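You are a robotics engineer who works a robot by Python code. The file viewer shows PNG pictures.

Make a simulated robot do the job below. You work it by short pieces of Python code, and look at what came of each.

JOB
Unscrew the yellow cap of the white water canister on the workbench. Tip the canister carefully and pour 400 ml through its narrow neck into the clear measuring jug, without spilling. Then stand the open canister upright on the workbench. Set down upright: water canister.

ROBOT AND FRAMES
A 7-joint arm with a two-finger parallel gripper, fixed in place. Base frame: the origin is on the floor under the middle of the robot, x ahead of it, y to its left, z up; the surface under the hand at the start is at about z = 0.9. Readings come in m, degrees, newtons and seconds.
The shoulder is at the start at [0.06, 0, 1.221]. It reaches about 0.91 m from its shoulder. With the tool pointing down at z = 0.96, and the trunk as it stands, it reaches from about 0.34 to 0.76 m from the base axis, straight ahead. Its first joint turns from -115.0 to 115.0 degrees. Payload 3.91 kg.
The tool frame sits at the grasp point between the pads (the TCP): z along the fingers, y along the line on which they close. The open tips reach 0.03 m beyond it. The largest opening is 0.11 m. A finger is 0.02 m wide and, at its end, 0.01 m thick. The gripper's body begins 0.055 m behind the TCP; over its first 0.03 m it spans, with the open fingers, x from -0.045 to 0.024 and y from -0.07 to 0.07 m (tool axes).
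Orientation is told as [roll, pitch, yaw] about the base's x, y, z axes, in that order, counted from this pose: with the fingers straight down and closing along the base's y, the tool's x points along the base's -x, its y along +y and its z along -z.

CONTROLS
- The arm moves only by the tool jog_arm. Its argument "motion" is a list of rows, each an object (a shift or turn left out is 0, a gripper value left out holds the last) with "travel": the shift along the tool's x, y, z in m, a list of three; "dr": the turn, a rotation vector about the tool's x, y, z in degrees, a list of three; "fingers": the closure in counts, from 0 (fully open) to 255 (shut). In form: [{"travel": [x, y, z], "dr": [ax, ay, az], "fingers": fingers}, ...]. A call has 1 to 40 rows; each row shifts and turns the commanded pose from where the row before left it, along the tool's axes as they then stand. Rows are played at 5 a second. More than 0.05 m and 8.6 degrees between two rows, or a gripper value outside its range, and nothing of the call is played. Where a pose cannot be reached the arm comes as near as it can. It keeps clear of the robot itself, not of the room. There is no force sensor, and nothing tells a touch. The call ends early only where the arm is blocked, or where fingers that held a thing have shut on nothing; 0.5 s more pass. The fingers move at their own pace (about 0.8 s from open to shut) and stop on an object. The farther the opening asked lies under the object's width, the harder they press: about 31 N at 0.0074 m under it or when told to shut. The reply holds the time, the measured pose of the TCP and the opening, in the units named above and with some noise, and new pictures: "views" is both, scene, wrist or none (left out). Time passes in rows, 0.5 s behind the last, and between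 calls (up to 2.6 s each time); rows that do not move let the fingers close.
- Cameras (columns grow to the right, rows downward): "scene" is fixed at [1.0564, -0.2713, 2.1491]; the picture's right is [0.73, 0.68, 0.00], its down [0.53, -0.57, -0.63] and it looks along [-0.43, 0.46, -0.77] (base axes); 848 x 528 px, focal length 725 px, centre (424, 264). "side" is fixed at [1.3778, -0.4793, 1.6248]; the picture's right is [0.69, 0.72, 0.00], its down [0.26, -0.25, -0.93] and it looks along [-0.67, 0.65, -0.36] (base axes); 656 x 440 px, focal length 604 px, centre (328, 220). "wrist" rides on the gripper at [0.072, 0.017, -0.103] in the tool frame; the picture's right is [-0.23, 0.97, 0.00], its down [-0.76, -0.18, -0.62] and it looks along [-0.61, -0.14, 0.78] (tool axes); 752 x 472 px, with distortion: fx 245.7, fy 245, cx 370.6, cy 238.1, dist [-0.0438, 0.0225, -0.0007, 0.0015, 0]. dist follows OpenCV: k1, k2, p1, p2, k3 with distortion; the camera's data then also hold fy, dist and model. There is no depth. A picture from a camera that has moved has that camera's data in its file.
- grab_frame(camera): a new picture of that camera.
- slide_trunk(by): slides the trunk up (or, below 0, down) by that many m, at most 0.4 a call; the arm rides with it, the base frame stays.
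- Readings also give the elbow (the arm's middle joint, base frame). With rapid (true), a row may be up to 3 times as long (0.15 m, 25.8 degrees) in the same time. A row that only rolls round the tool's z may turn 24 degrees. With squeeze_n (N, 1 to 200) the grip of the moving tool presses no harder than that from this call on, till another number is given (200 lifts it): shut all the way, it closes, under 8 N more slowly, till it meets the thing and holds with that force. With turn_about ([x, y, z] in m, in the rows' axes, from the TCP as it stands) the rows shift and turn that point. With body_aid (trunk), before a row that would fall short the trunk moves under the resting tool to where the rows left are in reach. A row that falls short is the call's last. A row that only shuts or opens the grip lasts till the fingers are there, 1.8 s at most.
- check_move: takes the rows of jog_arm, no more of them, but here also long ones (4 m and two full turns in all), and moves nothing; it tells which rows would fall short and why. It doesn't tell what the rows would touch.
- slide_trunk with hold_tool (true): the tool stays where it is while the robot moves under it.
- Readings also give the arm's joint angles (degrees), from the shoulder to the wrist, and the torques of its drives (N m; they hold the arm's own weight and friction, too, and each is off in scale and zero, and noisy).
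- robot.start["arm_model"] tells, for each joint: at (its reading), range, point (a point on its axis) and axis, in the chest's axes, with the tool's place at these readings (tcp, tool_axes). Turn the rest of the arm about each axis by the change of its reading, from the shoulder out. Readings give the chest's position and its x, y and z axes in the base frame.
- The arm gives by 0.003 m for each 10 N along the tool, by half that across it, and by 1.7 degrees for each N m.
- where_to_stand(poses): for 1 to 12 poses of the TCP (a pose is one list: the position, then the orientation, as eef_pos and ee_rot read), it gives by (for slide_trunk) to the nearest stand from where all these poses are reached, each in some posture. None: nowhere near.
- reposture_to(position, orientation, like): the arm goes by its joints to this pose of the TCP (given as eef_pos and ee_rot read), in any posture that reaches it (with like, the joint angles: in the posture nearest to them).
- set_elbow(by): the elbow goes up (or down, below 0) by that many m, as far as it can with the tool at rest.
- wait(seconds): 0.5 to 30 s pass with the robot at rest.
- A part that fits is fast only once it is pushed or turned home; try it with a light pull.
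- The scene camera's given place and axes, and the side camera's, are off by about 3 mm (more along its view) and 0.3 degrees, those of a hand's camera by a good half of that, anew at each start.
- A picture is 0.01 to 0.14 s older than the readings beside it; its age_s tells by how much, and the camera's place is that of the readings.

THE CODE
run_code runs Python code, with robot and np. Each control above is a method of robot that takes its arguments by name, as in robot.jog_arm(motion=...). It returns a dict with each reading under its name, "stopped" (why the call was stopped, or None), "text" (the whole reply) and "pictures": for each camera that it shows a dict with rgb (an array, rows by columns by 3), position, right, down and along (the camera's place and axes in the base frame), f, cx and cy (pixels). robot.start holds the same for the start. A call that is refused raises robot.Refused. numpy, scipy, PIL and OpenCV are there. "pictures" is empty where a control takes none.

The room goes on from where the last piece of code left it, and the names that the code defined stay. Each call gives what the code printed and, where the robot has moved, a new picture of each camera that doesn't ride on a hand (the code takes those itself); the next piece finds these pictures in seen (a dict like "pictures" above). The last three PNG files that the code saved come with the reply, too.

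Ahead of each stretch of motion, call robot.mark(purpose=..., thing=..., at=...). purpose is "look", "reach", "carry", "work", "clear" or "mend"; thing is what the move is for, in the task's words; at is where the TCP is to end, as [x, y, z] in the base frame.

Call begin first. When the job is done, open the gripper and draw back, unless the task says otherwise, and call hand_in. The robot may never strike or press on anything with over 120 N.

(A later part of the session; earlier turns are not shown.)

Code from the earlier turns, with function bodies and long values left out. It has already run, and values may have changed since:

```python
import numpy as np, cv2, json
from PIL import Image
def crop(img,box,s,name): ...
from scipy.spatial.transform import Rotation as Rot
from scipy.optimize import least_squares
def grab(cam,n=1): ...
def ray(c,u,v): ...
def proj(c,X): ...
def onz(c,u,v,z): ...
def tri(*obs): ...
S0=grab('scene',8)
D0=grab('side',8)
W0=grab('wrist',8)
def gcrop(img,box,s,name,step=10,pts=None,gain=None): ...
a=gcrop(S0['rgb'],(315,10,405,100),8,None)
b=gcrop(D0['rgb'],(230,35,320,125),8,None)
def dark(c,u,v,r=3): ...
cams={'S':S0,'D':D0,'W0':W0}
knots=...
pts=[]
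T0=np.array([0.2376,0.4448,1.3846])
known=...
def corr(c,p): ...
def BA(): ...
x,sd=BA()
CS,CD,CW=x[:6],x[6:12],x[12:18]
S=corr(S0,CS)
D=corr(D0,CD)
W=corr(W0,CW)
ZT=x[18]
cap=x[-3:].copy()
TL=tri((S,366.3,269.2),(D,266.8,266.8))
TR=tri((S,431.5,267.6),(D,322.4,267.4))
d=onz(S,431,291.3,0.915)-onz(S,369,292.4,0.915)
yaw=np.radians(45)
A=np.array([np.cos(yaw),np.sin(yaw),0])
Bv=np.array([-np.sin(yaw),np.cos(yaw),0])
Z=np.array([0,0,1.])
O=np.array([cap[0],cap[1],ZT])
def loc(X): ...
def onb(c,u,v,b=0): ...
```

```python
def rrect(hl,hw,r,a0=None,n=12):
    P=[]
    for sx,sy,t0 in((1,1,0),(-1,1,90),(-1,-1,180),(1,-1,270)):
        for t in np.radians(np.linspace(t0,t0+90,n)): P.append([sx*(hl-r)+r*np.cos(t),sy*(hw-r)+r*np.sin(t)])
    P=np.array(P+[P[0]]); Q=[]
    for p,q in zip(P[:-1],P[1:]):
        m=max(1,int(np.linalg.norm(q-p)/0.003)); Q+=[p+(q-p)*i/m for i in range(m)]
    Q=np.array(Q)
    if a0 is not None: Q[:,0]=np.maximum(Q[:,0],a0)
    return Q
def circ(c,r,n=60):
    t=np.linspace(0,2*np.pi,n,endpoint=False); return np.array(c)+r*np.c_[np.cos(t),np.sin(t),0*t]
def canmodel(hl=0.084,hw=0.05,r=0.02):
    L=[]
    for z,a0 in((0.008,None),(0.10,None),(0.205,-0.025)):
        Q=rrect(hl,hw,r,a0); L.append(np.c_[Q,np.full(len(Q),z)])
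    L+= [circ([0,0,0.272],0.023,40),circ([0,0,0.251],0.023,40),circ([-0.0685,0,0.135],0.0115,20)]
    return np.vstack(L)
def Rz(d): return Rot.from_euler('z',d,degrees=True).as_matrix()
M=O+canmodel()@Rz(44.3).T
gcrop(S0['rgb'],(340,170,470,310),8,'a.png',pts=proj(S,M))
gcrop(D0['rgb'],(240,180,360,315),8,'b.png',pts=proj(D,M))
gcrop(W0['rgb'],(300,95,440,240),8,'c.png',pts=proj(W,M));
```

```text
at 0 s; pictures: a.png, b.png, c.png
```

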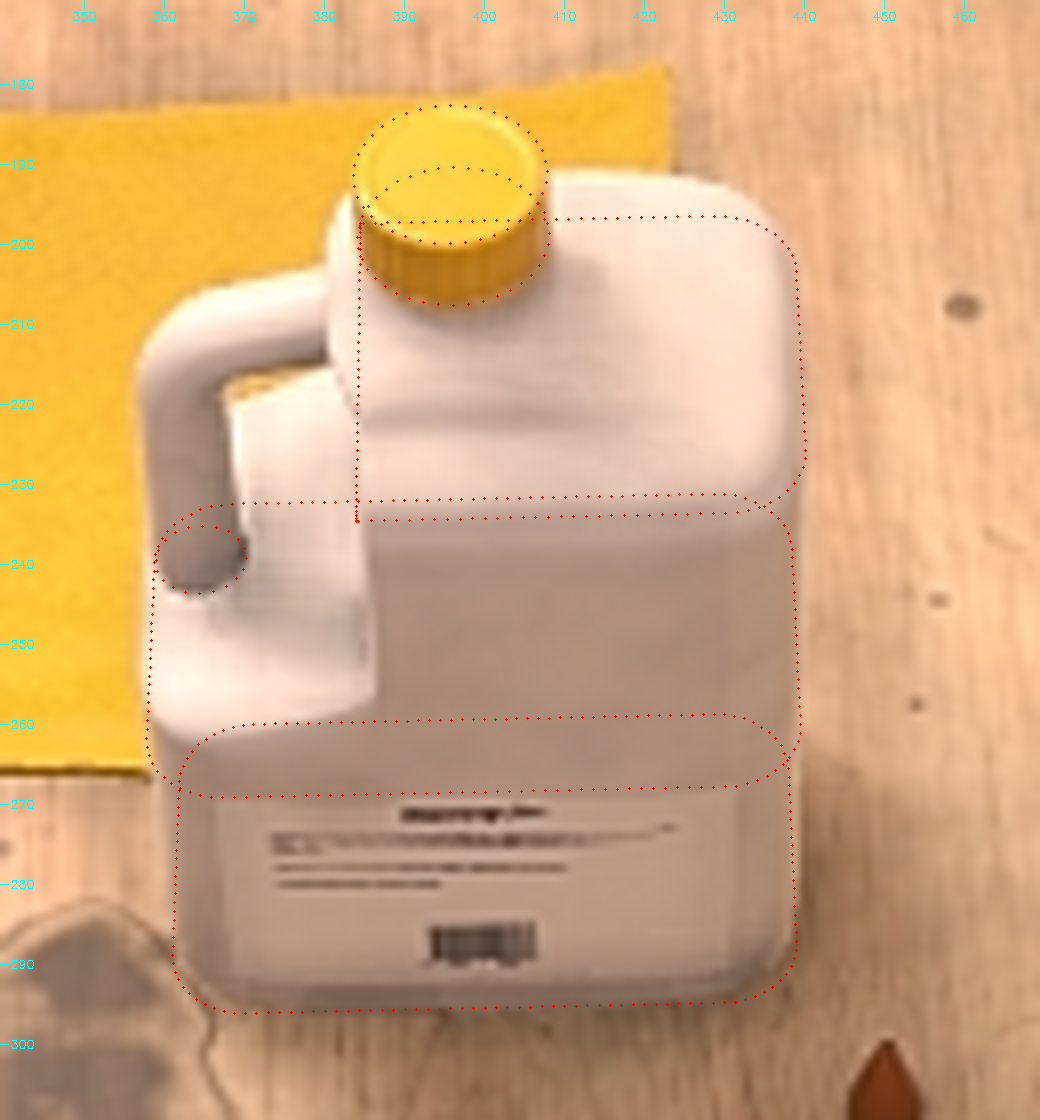

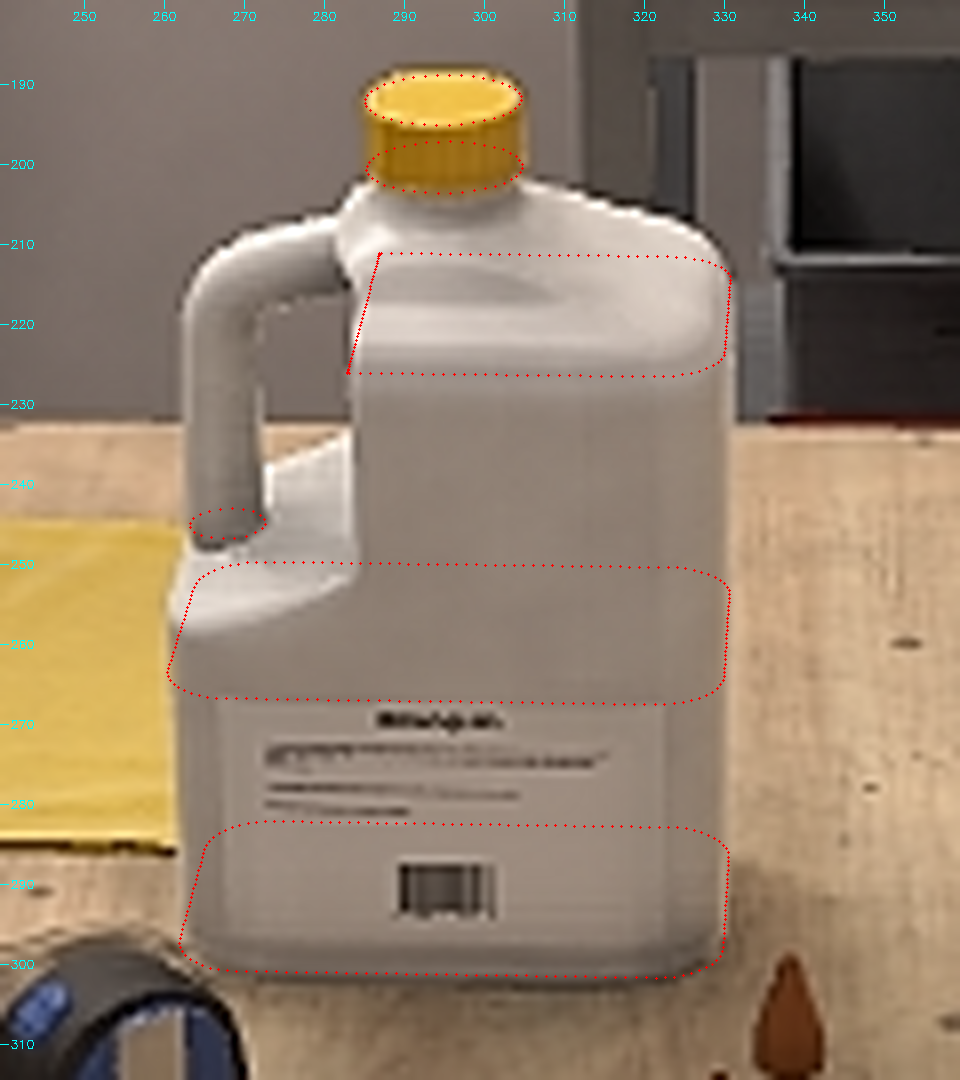

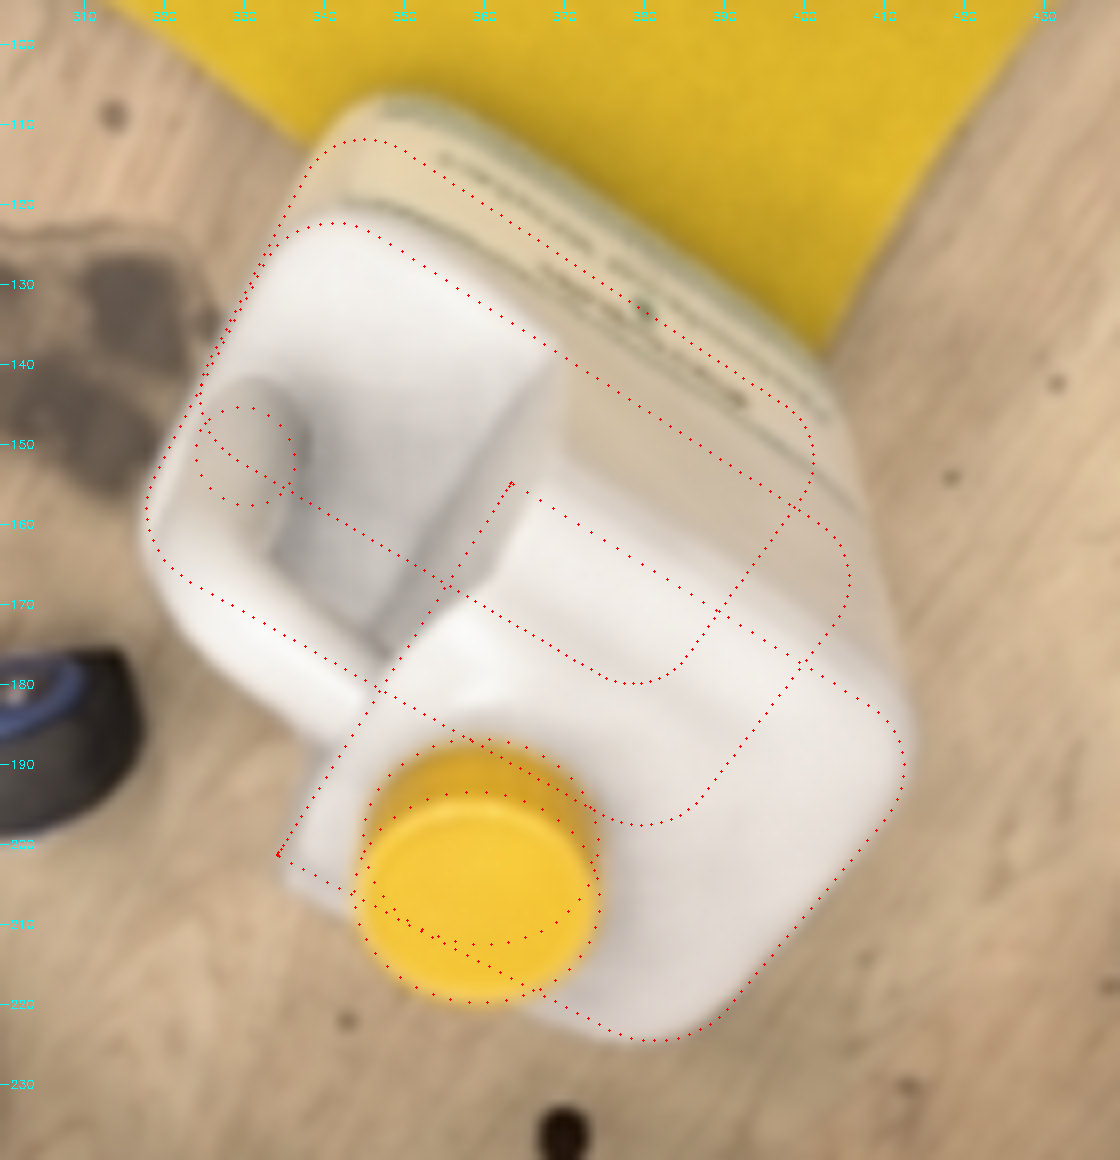

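```python
AM=robot.start['arm_model']; AP=np.array(AM['point']);AA=np.array(AM['axis']);AA/=np.linalg.norm(AA,axis=1)[:,None];Q0=np.array(AM['at']);QR=np.array(AM['range'])
def fk(q,cz=1.2207,full=False):
    R=np.eye(3);t=np.zeros(3);Ps=[];As=[]
    for i in range(7):
        Ps.append(R@AP[i]+t+[0,0,cz]);As.append(R@AA[i])
        Ri=Rot.from_rotvec(AA[i]*np.radians(q[i]-Q0[i])).as_matrix()
        t=R@(AP[i]-Ri@AP[i])+t;R=R@Ri
    p=R@np.array(AM['tcp'])+t+[0,0,cz];Rt=R@np.array(AM['tool_axes']).T
    return (p,Rt,np.array(Ps),np.array(As)) if full else (p,Rt)
def jac(q,cz=1.2207):
    p,R,Ps,As=fk(q,cz,True); return np.vstack([np.cross(As,p-Ps).T,As.T])
def ik(p,R,q,cz=1.2207,it=30):
    q=np.array(q,float)
    for _ in range(it):
        pc,Rc=fk(q,cz);e=np.r_[p-pc,Rot.from_matrix(R@Rc.T).as_rotvec()]
        if np.abs(e).max()<1e-4:break
        J=jac(q,cz);q+=np.degrees(J.T@np.linalg.solve(J@J.T+1e-5*np.eye(6),e)); q=np.clip(q,QR[:,0],QR[:,1])
    return q,np.abs(e).max()
RD=np.diag([-1.,1,-1])
def e2R(e): return Rot.from_euler('xyz',e,degrees=True).as_matrix()@RD
def R2e(R): return Rot.from_matrix(R@RD.T).as_euler('xyz',degrees=True)
def Rside(yawa,tilt=0):
    a=Rz(yawa)[:,0];b=Rz(yawa)[:,1]; return np.stack([Z,a,b],1)@Rz(tilt)
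def sim(q,poses,cz=1.2207,n=15):
    for p,R in poses:
        p0,R0=fk(q,cz);rv=Rot.from_matrix(R0.T@R).as_rotvec();em=0
        for s in np.linspace(0,1,n)[1:]:
            q,e=ik(p0+(np.array(p)-p0)*s,R0@Rot.from_rotvec(rv*s).as_matrix(),q,cz);em=max(em,e)
        Ps=fk(q,cz,True)[2]; print(np.round(p,3),np.round(q),round(em,4),'elbow',Ps[3].round(2),'wrist',Ps[5].round(2))
    return q
hg=O+A*-0.0685+Z*0.16
c1=cap+[0,0,0.011]
q=sim(Q0,[(c1,e2R([0,0,-110])),(c1,e2R([0,0,50])),(c1,e2R([0,0,215])),([.45,.3,1.2],e2R([0,0,120])),([.5,.25,.932],e2R([0,0,30])),([.45,.25,1.05],e2R([0,0,0])),(hg-Bv*.12,Rside(44)),(hg,Rside(44)),([.42,.6,1.12],Rside(0,30)),([.5,.633,1.15],Rside(0,100))])
# finger profile from wrist picture
Rt=e2R([0,0,0])
for uv in [(461,165.5),(478,163.5),(494,183.5),(509,184),(533,209),(563,240),(572,240.5),(594,262)]:
    o,d=ray(W,*uv);o=Rt.T@(o-T0);d=Rt.T@d;print(uv,o+d*(0.01-o[0])/d[0])
print('cloth',loc(onz(S,314,266.8,ZT)),loc(onz(S,357,266.3,ZT)),loc(onz(W,403,138,ZT)),loc(onz(W,338.5,113,ZT)))
for nm,uv in dict(tape=(360,343),cone1=(450,311),cone2=(442,339),cone3=(479,363),cork=(380,405),marker=(417,434),free=(402,365),pan=(558,385),funnel=(530,176)).items(): print(nm,onz(S,*uv,ZT),loc(onz(S,*uv,ZT)))
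```

```text
[0.349 0.404 1.182] [-73.  32. -27.  97.  17.  55. 150.] 0.0 elbow [0.14 0.22 1.53] wrist [0.35 0.4  1.39]
[0.349 0.404 1.182] [-45.  30.  13.  97.  -8.  54.  11.] 0.0 elbow [0.21 0.17 1.54] wrist [0.35 0.4  1.39]
[0.349 0.404 1.182] [ -20.   40.   53.   97.  -35.   62. -131.] 0.0 elbow [0.3  0.12 1.51] wrist [0.35 0.4  1.39]
[0.45 0.3  1.2 ] [-16.  30.  31.  96. -18.  58. -67.] 0.0 elbow [0.27 0.08 1.54] wrist [0.45 0.3  1.4 ]
[0.5   0.25  0.932] [-29.  56.   1.  99.  -3.  24.   2.] 0.0 elbow [0.36 0.17 1.41] wrist [0.5  0.25 1.14]
[0.45 0.25 1.05] [-38.  39.  -7. 111.   8.  31.  25.] 0.0 elbow [0.28 0.16 1.5 ] wrist [0.45 0.25 1.26]
[0.385 0.27  1.059] [ -1.  67.  19. 100.  52.  84.  21.] 0.0 elbow [0.43 0.02 1.34] wrist [0.53 0.12 1.06]
[0.3   0.355 1.059] [ -9.  67.  25. 111.  62.  71.  14.] 0.0 elbow [0.42 0.07 1.34] wrist [0.44 0.21 1.06]
[0.42 0.6  1.12] [-23.  69.  40.  92. 122.  47.  28.] 0.0 elbow [0.39 0.17 1.33] wrist [0.42 0.39 1.12]
[0.5   0.633 1.15 ] [-20.  77.  52.  70.  95.  32. 120.] 0.0 elbow [0.41 0.16 1.29] wrist [0.5  0.43 1.15]
(461, 165.5) [0.01   0.0561 0.0278]
(478, 163.5) [0.01   0.0647 0.026 ]
(494, 183.5) [0.01   0.0639 0.0018]
(509, 184) [ 0.01    0.0694 -0.0012]
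(533, 209) [ 0.01    0.0692 -0.0227]
(563, 240) [ 0.01    0.0691 -0.0419]
(572, 240.5) [ 0.01    0.0713 -0.0428]
(594, 262) [ 0.01    0.0713 -0.0528]
cloth [-0.1909  0.043   0.    ] [-0.0954  0.0407  0.    ] [0.067  0.0678 0.    ] [-0.0853  0.0365  0.    ]
tape [0.4034 0.2293 0.8986] [-0.0847 -0.1618  0.    ]
cone1 [0.4853 0.4143 0.8986] [ 0.104 -0.089 -0.   ]
cone2 [0.52   0.3505 0.8986] [ 0.0835 -0.1587  0.    ]
cone3 [0.6128 0.3583 0.8986] [ 0.1546 -0.2187 -0.    ]
cork [0.5337 0.1574 0.8986] [-0.0434 -0.3048  0.    ]
marker [0.6273 0.1618 0.8986] [ 0.0259 -0.3679  0.    ]
free [0.5028 0.2502 0.8986] [ 0.0004 -0.2173  0.    ]
pan [0.7586 0.4251 0.8986] [ 0.3049 -0.2746  0.    ]
funnel [0.3589 0.8533 0.8986] [0.3251 0.3108 0.    ]
at 0 s; pictures: none, as the robot has not moved
```

```python
cmd=dict(p=T0.copy(),R=e2R([0,0,0]));LOG=[]
def cnt(w): return int(round(255*(1-w/0.11)))
def rows_from(poses,fing=None):
    p,R=cmd['p'],cmd['R'];rows=[]
    for i,(p2,R2) in enumerate(poses):
        r=dict(travel=(R.T@(p2-p)).tolist(),dr=np.degrees(Rot.from_matrix(R.T@R2).as_rotvec()).tolist())
        if fing is not None:
            f=fing[i] if hasattr(fing,'__len__') else fing
            if f is not None: r['fingers']=int(f)
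        rows.append(r);p,R=p2,R2
    return rows
def ease(n,k=0.25):
    t=(np.arange(n)+.5)/n;v=np.minimum(1,np.minimum(t,1-t)/k) if k else np.ones(n);s=np.cumsum(v);return s/s[-1]
def line(p,R,n,k=0.25,frm=None):
    p0,R0=frm if frm else (cmd['p'],cmd['R']);rv=Rot.from_matrix(R0.T@R).as_rotvec()
    return [(p0+(np.array(p)-p0)*s,R0@Rot.from_rotvec(rv*s).as_matrix()) for s in ease(n,k)]
def show(r):
    print('t',r['t'],'pos',r['eef_pos'],'rot',r['ee_rot'],'w',r['width'],'stopped',r['stopped'])
    print('  q',r['joint angles'],'tau',r['joint torques'],'chest',r['chest position'][2])
    print('  err',np.array(r['eef_pos'])-cmd['p'],np.degrees(Rot.from_matrix(cmd['R'].T@e2R(r['ee_rot'])).as_rotvec()).round(2))
def go(poses,fing=None,quiet=False,**kw):
    global last
    r=robot.jog_arm(motion=rows_from(poses,fing),**kw);cmd['p'],cmd['R']=np.array(poses[-1][0]),poses[-1][1];last=r
    LOG.append({k:v for k,v in r.items() if k!='pictures'})
    if not quiet or r['stopped']: show(r)
    if r['stopped']: print(r['text'])
    return r
pre=cap+[0,0,0.06]
ps=line(pre,e2R([0,0,-108]),16,0.18)
print(robot.check_move(motion=rows_from(ps))['text'])
robot.mark(purpose='reach',thing='yellow cap',at=(cap+[0,0,0.011]).tolist())
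go(ps,cnt(0.075))
W1=grab('wrist',6);W1c=corr(W1,CW)
gcrop(W1['rgb'],(180,20,580,330),3,'a.png',step=20,pts=proj(W1c,M));
```

```text
every row is in reach
t 3.7 pos [0.3497, 0.4034, 1.2304] rot [-0.2, -0.2, -107.7] w 0.0749 stopped None
  q [-71.9, 28.3, -25.4, 92.1, 13.4, 62.7, 150.7] tau [0.55, -19.96, -0.41, -6.37, 0.21, -0.08, -0.12] chest 1.2207
  err [ 0.0009 -0.0002 -0.0004] [ 0.2 -0.2 -0.3]
at 4 s; pictures: scene, side, a.png
```

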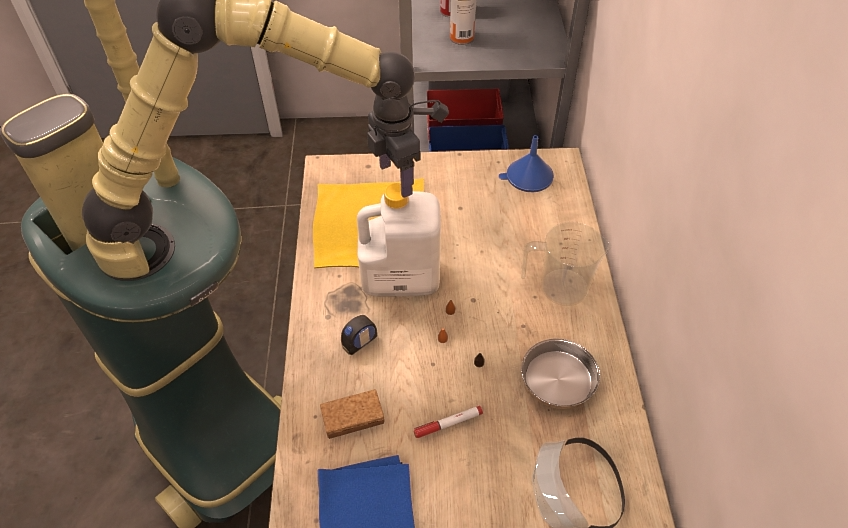

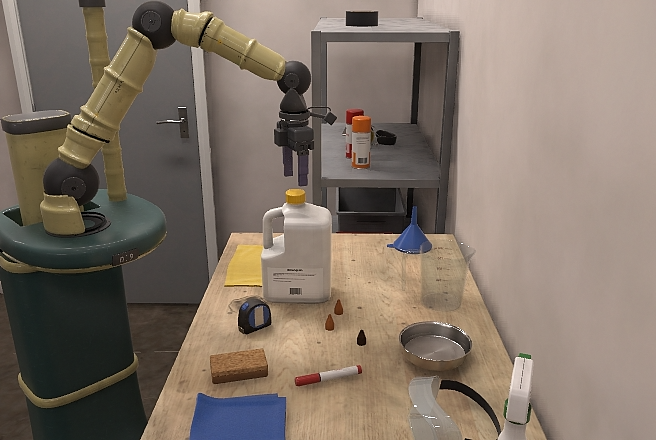

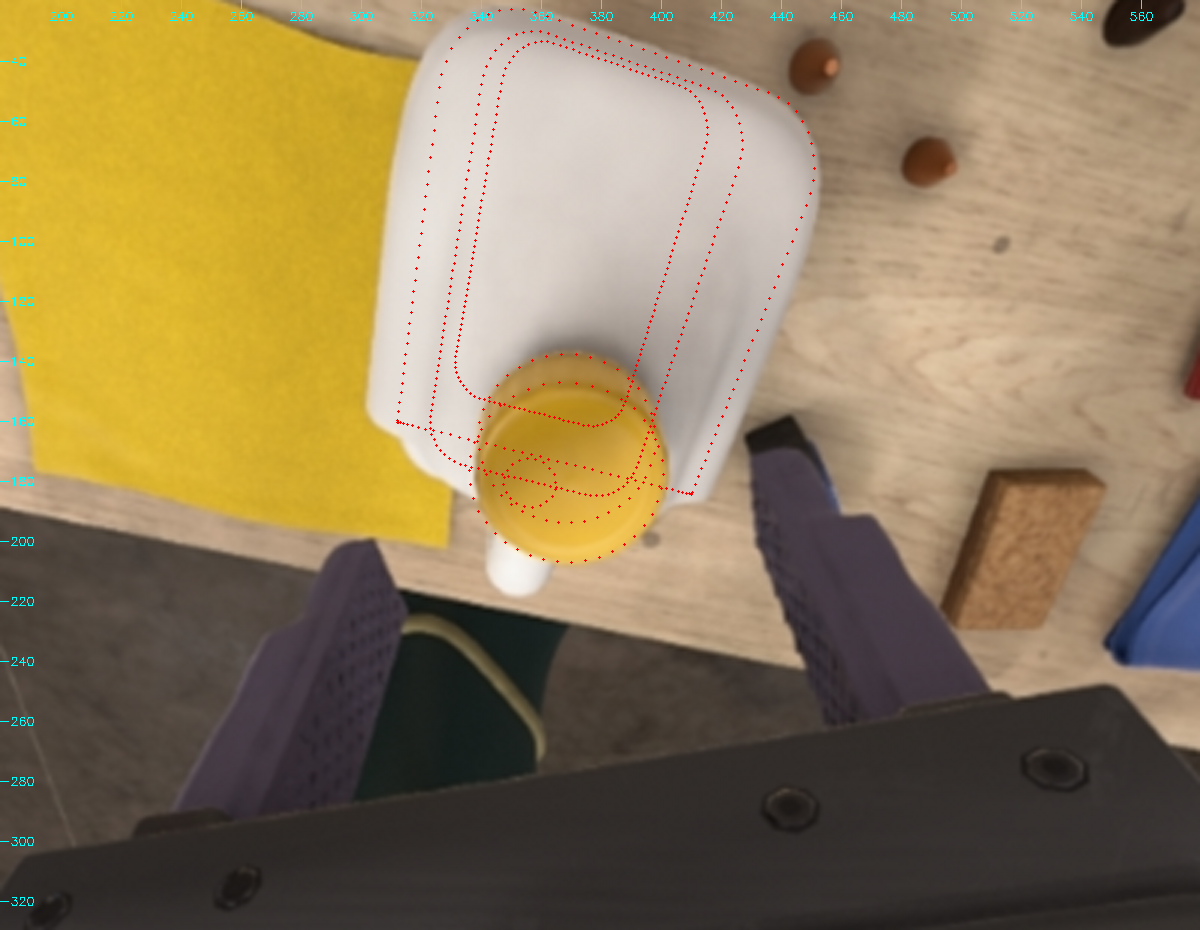

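```python
def Rx(d): return Rot.from_euler('x',d,degrees=True).as_matrix()
def Ry(d): return Rot.from_euler('y',d,degrees=True).as_matrix()
Rc=Rz(44.3)@Rx(2.2); Oc=cap-Rc@[0,0,0.270]
def canmodel(hl=0.0845,hw=0.057,r=0.022,top=0.270):
    L=[]
    for z,a0 in((0.008,None),(0.10,None),(0.203,-0.025)):
        Q=rrect(hl,hw,r,a0); L.append(np.c_[Q,np.full(len(Q),z)])
    L+= [circ([0,0,top],0.023,40),circ([0,0,0.249],0.023,40),circ([-0.0685,0,0.133],0.0115,20),circ([-0.0685,0,0.2],0.0115,20)]
    return np.vstack(L)
M=Oc+canmodel()@Rc.T; print(Oc)
a=gcrop(S0['rgb'],(345,175,450,305),7,None,pts=proj(S,M))
b=gcrop(D0['rgb'],(250,180,345,310),7,None,pts=proj(D,M))
Image.fromarray(np.hstack([a,b])).save('a.png')
gcrop(W0['rgb'],(300,95,440,240),7,'b.png',pts=proj(W,M));
gcrop(W1['rgb'],(280,5,480,230),5,'c.png',step=20,pts=proj(W1c,M));
```

```text
[0.3416 0.4111 0.901 ]
at 4 s; pictures: a.png, b.png, c.png
```

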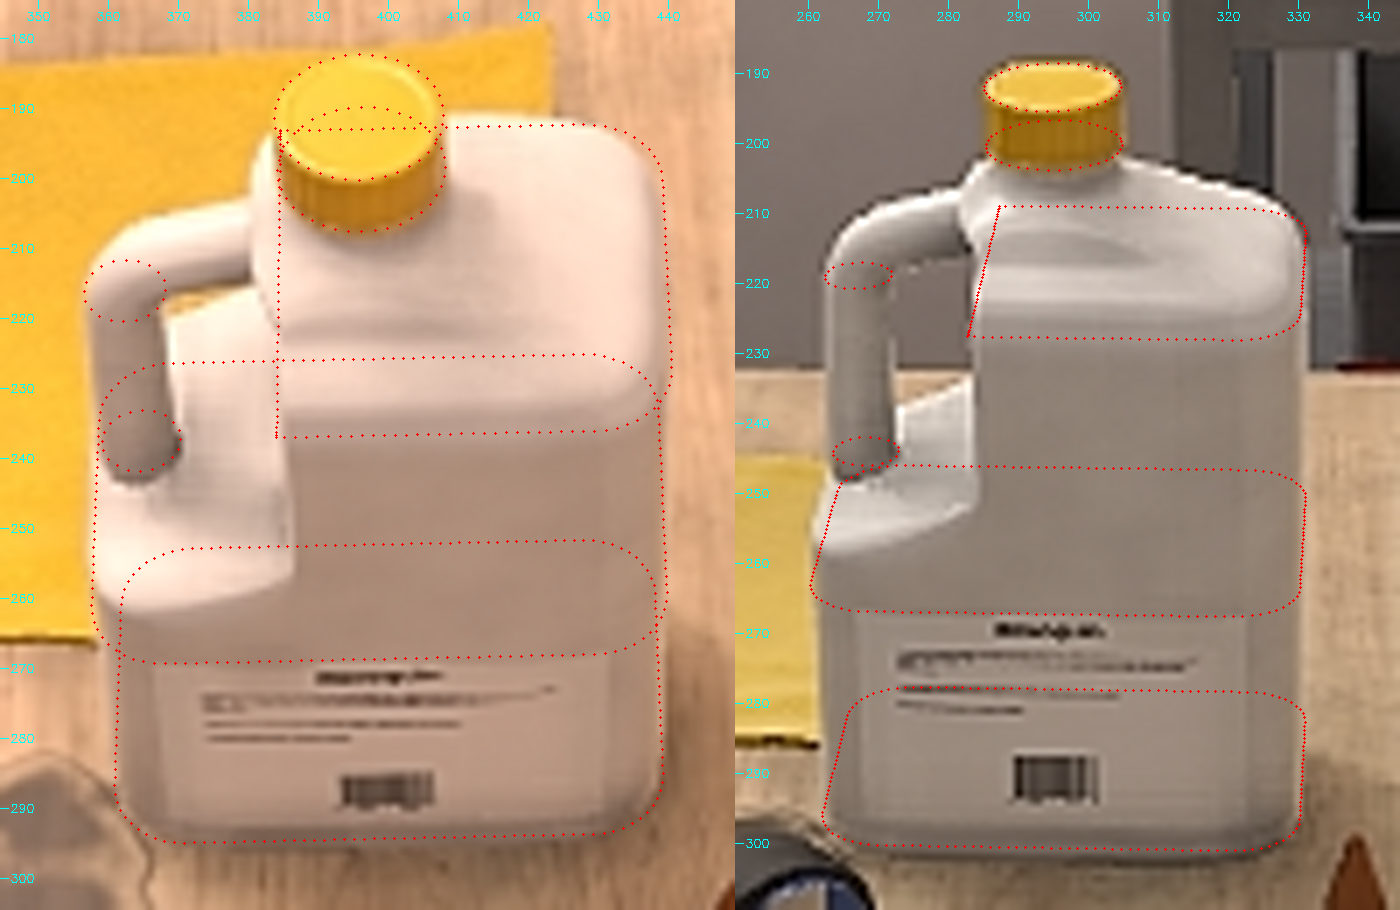

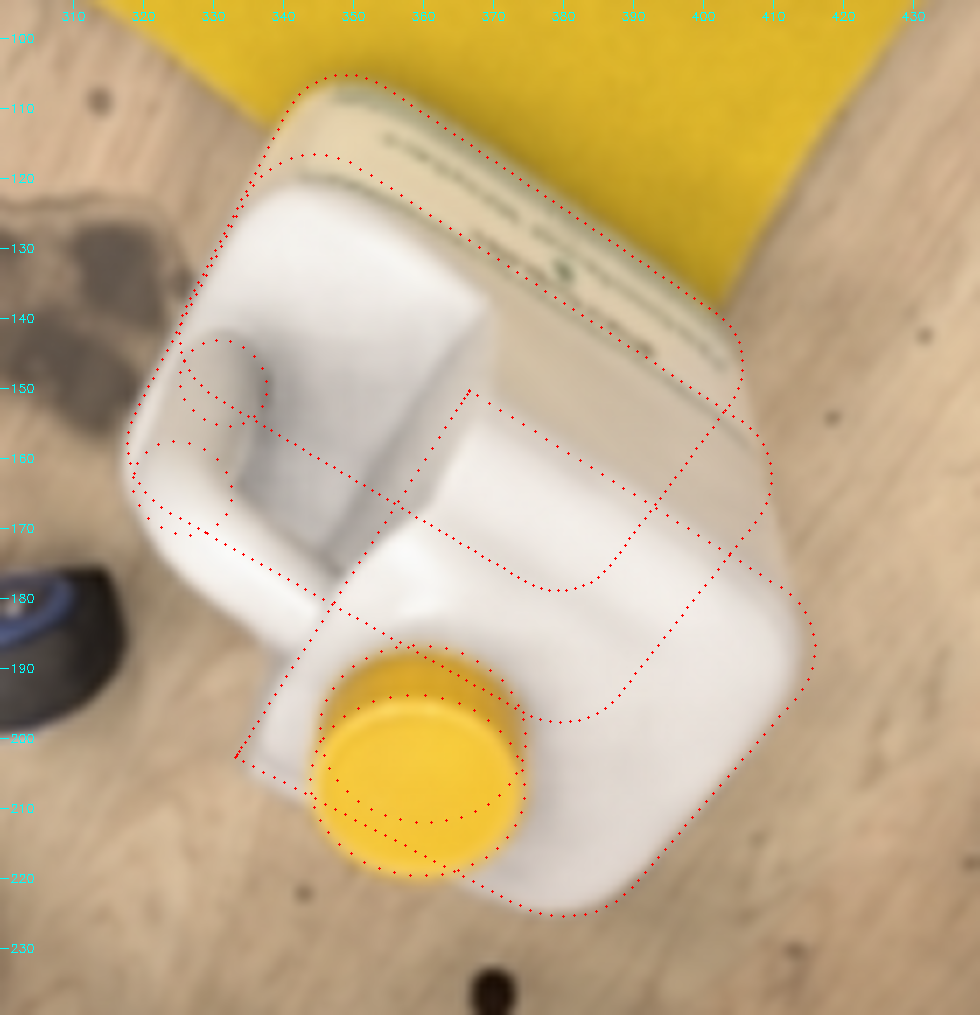

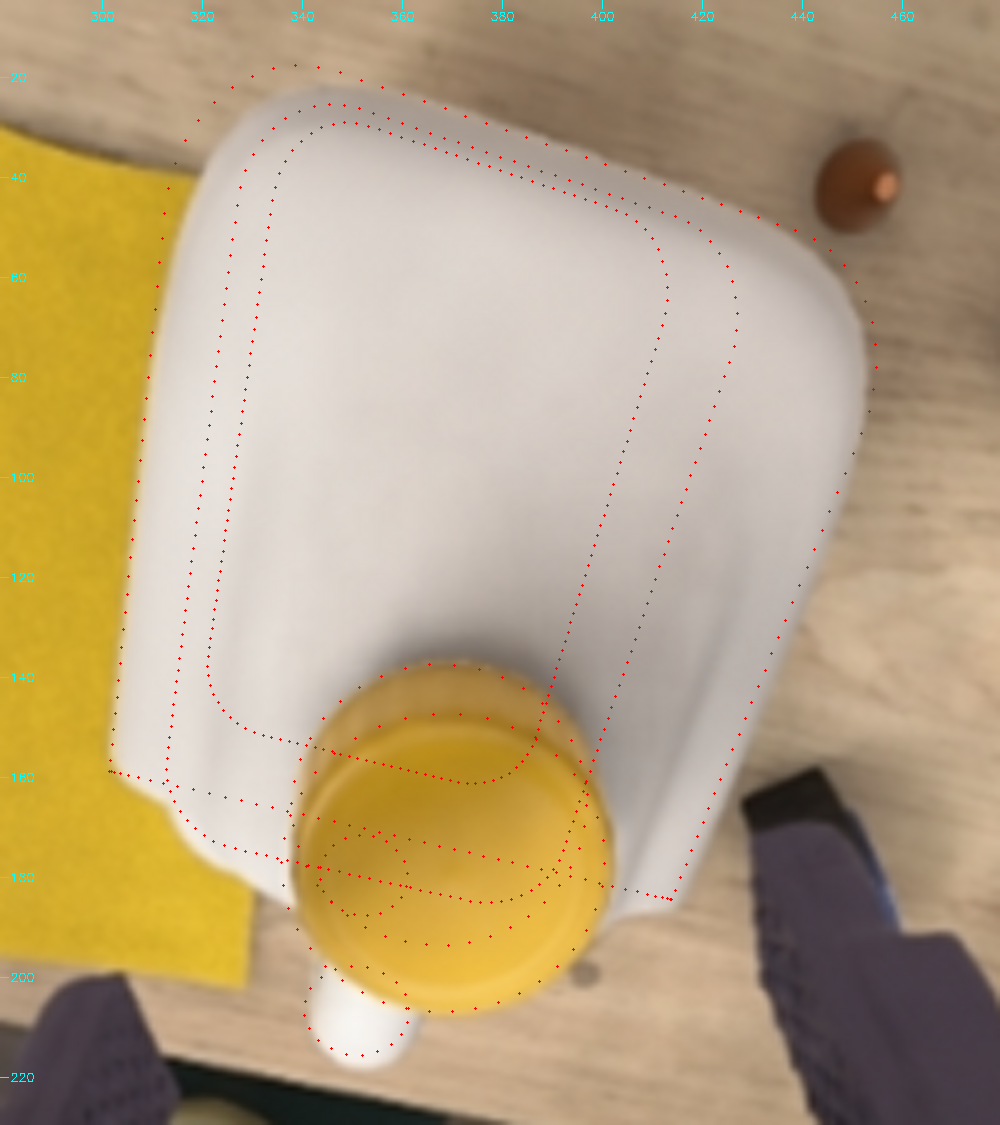

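```python
Rc=Rz(44.3)@Rx(1.9); ax=Rc[:,2]; Rl=Rc@Rz(-44.3); capc=cap+[0.0004,-0.0003,0]
g=capc+ax*0.0115
ps=line(g,Rl@e2R([0,0,-115]),5); ps+= [ps[-1]]
go(ps,[cnt(.075),cnt(.07),cnt(.065),cnt(.062),cnt(.06),255])
W2=grab('wrist',3)
robot.mark(purpose='work',thing='yellow cap',at=g.tolist())
def unscrew(deg,n,rise,k=0.25):
    p0,R0=cmd['p'],cmd['R']
    return [(p0+ax*rise*s,R0@Rz(-deg*s)) for s in ease(n,k)]
go(unscrew(20,4,0.0002))
W3=grab('wrist',3);S3=grab('scene',4)
a=gcrop(W2['rgb'],(250,5,500,290),3,None,step=20,pts=proj(corr(W2,CW),M));b=gcrop(W3['rgb'],(250,5,500,290),3,None,step=20,pts=proj(corr(W3,CW),M))
Image.fromarray(np.hstack([a,b])).save('a.png')
```

```text
t 5.9 pos [0.3501, 0.4038, 1.182] rot [-1.9, 0.8, -114.9] w 0.0464 stopped None
  q [-70.9, 31.2, -25.0, 97.1, 17.9, 55.2, 153.6] tau [-0.03, -19.07, -0.49, -5.72, 0.36, -0.14, -0.07] chest 1.2207
  err [ 0.0006  0.0007 -0.0003] [ 0.12  0.12 -0.11]
t 7.2 pos [0.3482, 0.4033, 1.1818] rot [-1.7, 1.3, -95.2] w 0.0464 stopped None
  q [-67.6, 30.4, -20.1, 97.2, 14.9, 54.8, 136.6] tau [0.12, -19.55, -0.23, -5.76, 0.18, -0.26, -0.23] chest 1.2207
  err [-0.0013  0.0002 -0.0007] [0.26 0.07 0.18]
at 7 s; pictures: scene, side, a.png
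```

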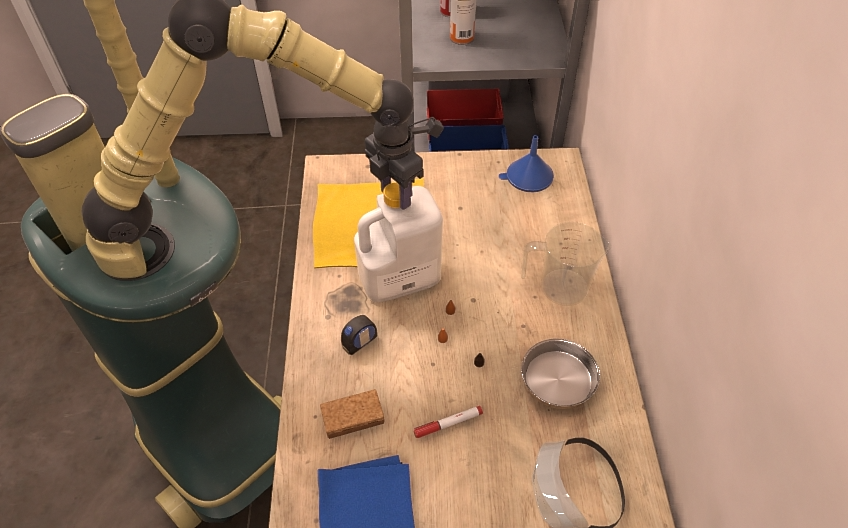

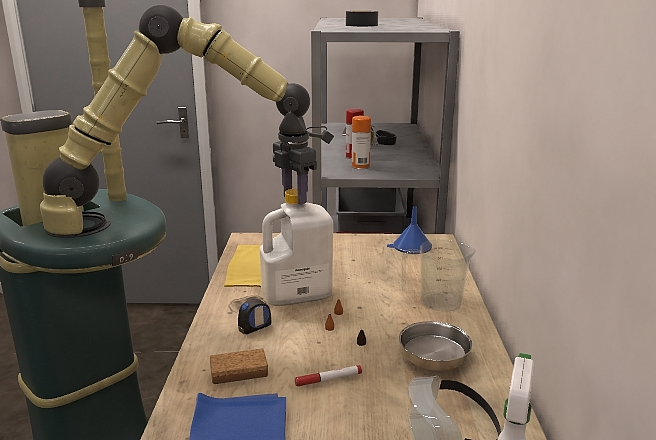

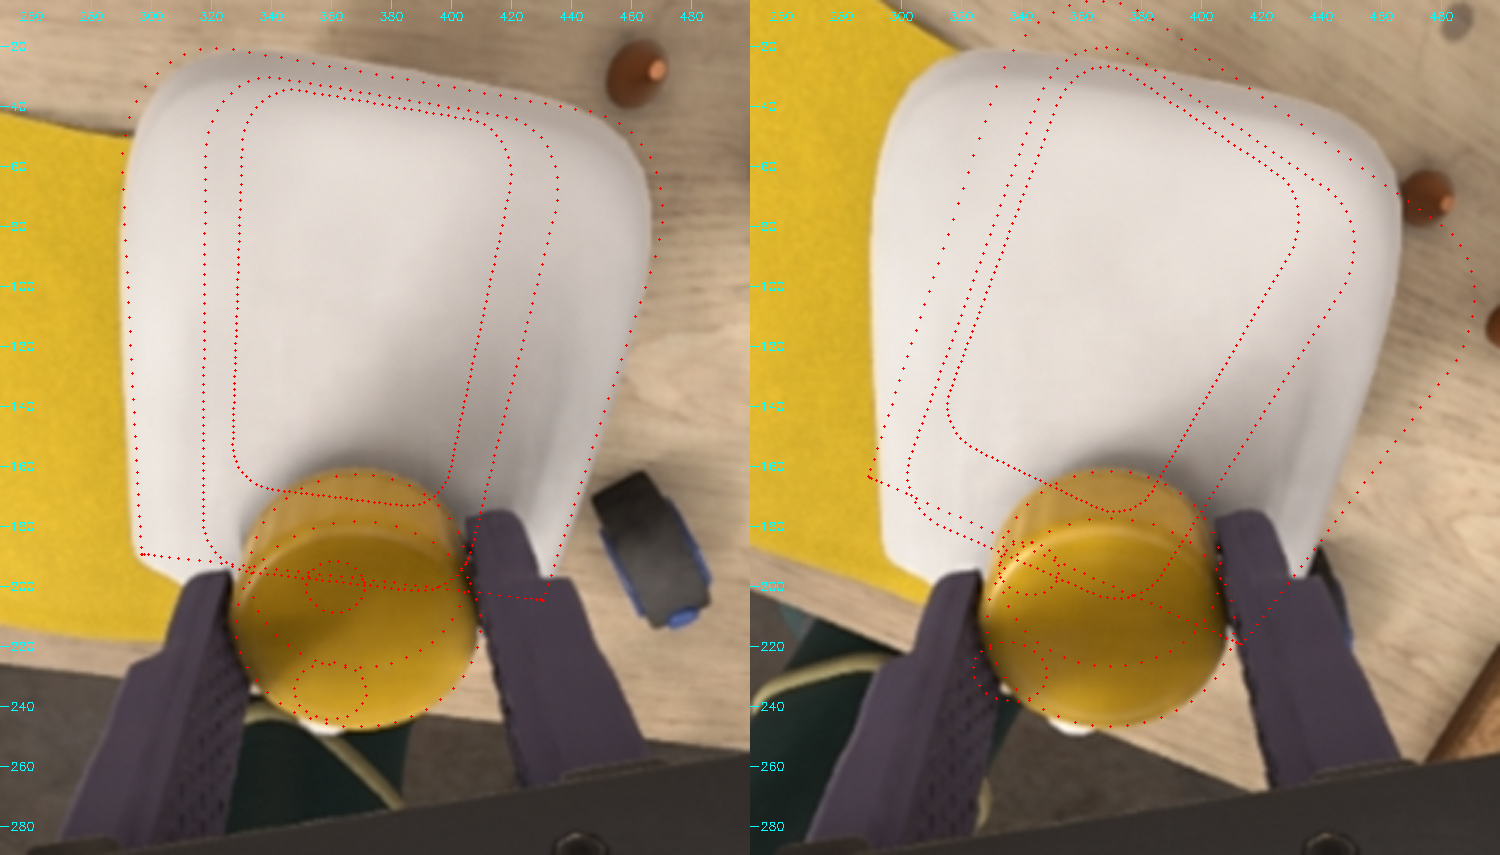

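```python
robot.mark(purpose='work',thing='yellow cap',at=g.tolist())
go(line(cmd['p']-ax*0.0095,cmd['R'],3))
W4=grab('wrist',3)
go(unscrew(12,3,0.0))
W5=grab('wrist',3)
a=gcrop(W4['rgb'],(250,5,500,290),3,None,step=20);b=gcrop(W5['rgb'],(250,5,500,290),3,None,step=20)
Image.fromarray(np.hstack([a,b])).save('a.png')
```

```text
t 8.1 pos [0.3482, 0.4037, 1.1817] rot [-1.8, 1.4, -95.3] w 0.0464 stopped None
  q [-67.6, 30.7, -20.1, 96.9, 15.1, 54.8, 136.6] tau [1.72, -9.5, 0.73, -0.08, -0.15, -0.39, -0.34] chest 1.2202
  err [-0.0011  0.0004  0.0087] [0.35 0.17 0.28]
t 9.2 pos [0.349, 0.4035, 1.1833] rot [-1.3, 1.7, -83.9] w 0.0464 stopped None
  q [-65.6, 30.3, -17.2, 97.0, 13.2, 54.4, 126.7] tau [0.09, -10.04, 1.61, -0.89, -0.12, -0.3, -0.56] chest 1.22
  err [-0.0003  0.0002  0.0103] [0.12 0.21 0.88]
at 9 s; pictures: scene, side, a.png
```

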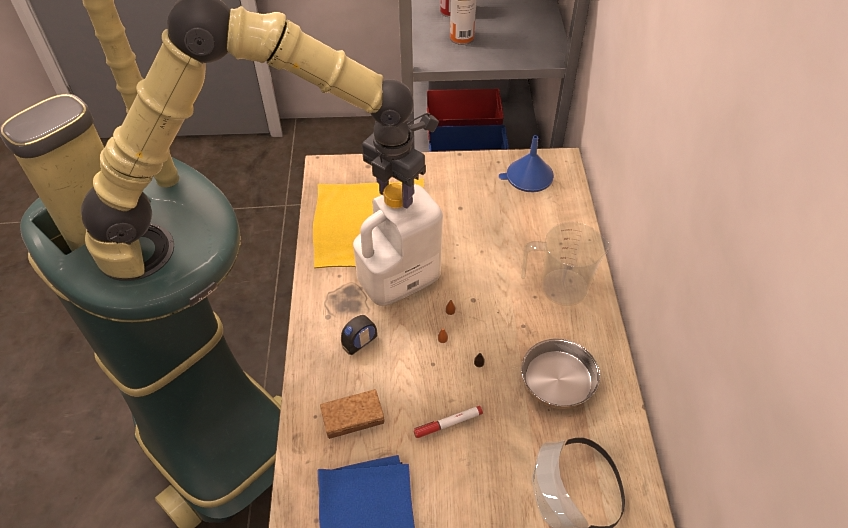

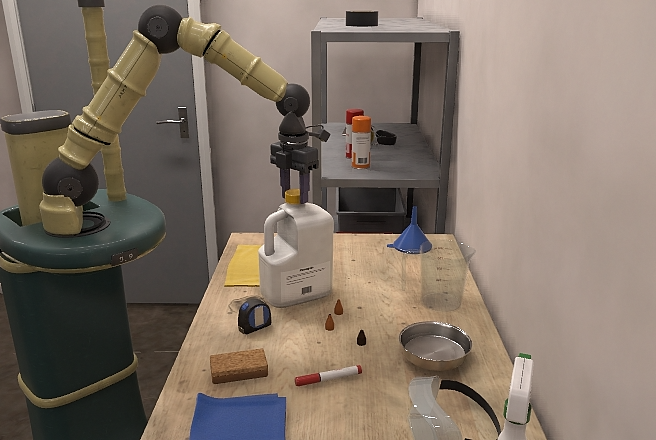

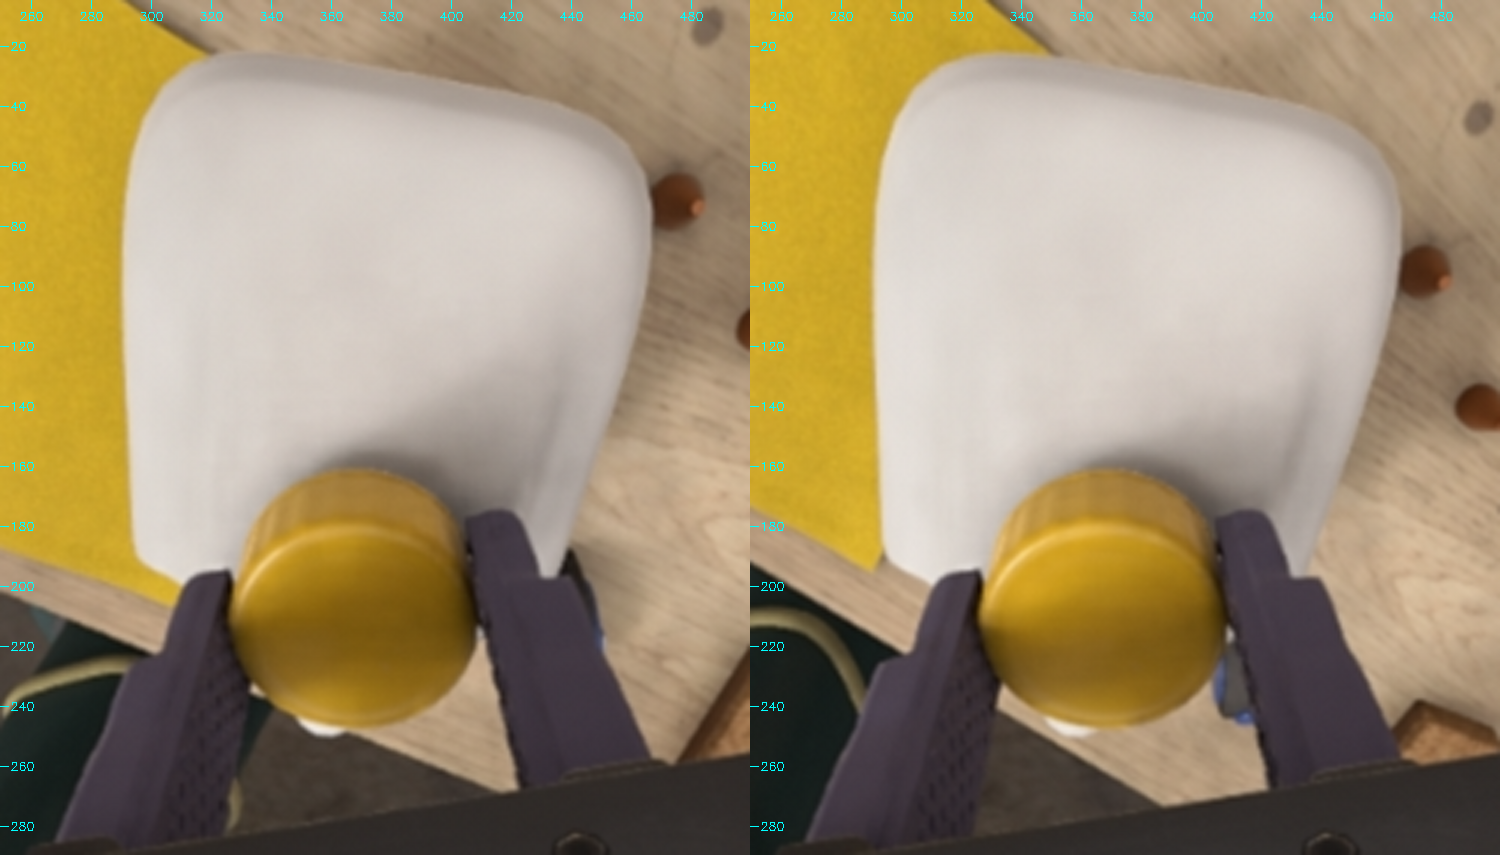

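```python
S5=grab('scene',6);D5=grab('side',6)
Rg=Rl@e2R([0,0,-115]); Rrel=Rg.T@Rc; prel=Rg.T@(capc-ax*0.270-g)
Rn=e2R(last['ee_rot']);pn=np.array(last['eef_pos'])
M=pn+Rn@prel+canmodel(0.0842,0.056,0.025)@(Rn@Rrel).T
a=gcrop(S0['rgb'],(300,165,465,320),5,None);b=gcrop(S5['rgb'],(300,165,465,320),5,None,pts=proj(S,M))
Image.fromarray(np.hstack([a,b])).save('a.png')
a=gcrop(D0['rgb'],(215,175,350,320),6,None);b=gcrop(D5['rgb'],(215,175,350,320),6,None,pts=proj(D,M))
Image.fromarray(np.hstack([a,b])).save('b.png')
Image.fromarray(W5['rgb']).save('c.png')
```

```text
at 9 s; pictures: a.png, b.png, c.png
```

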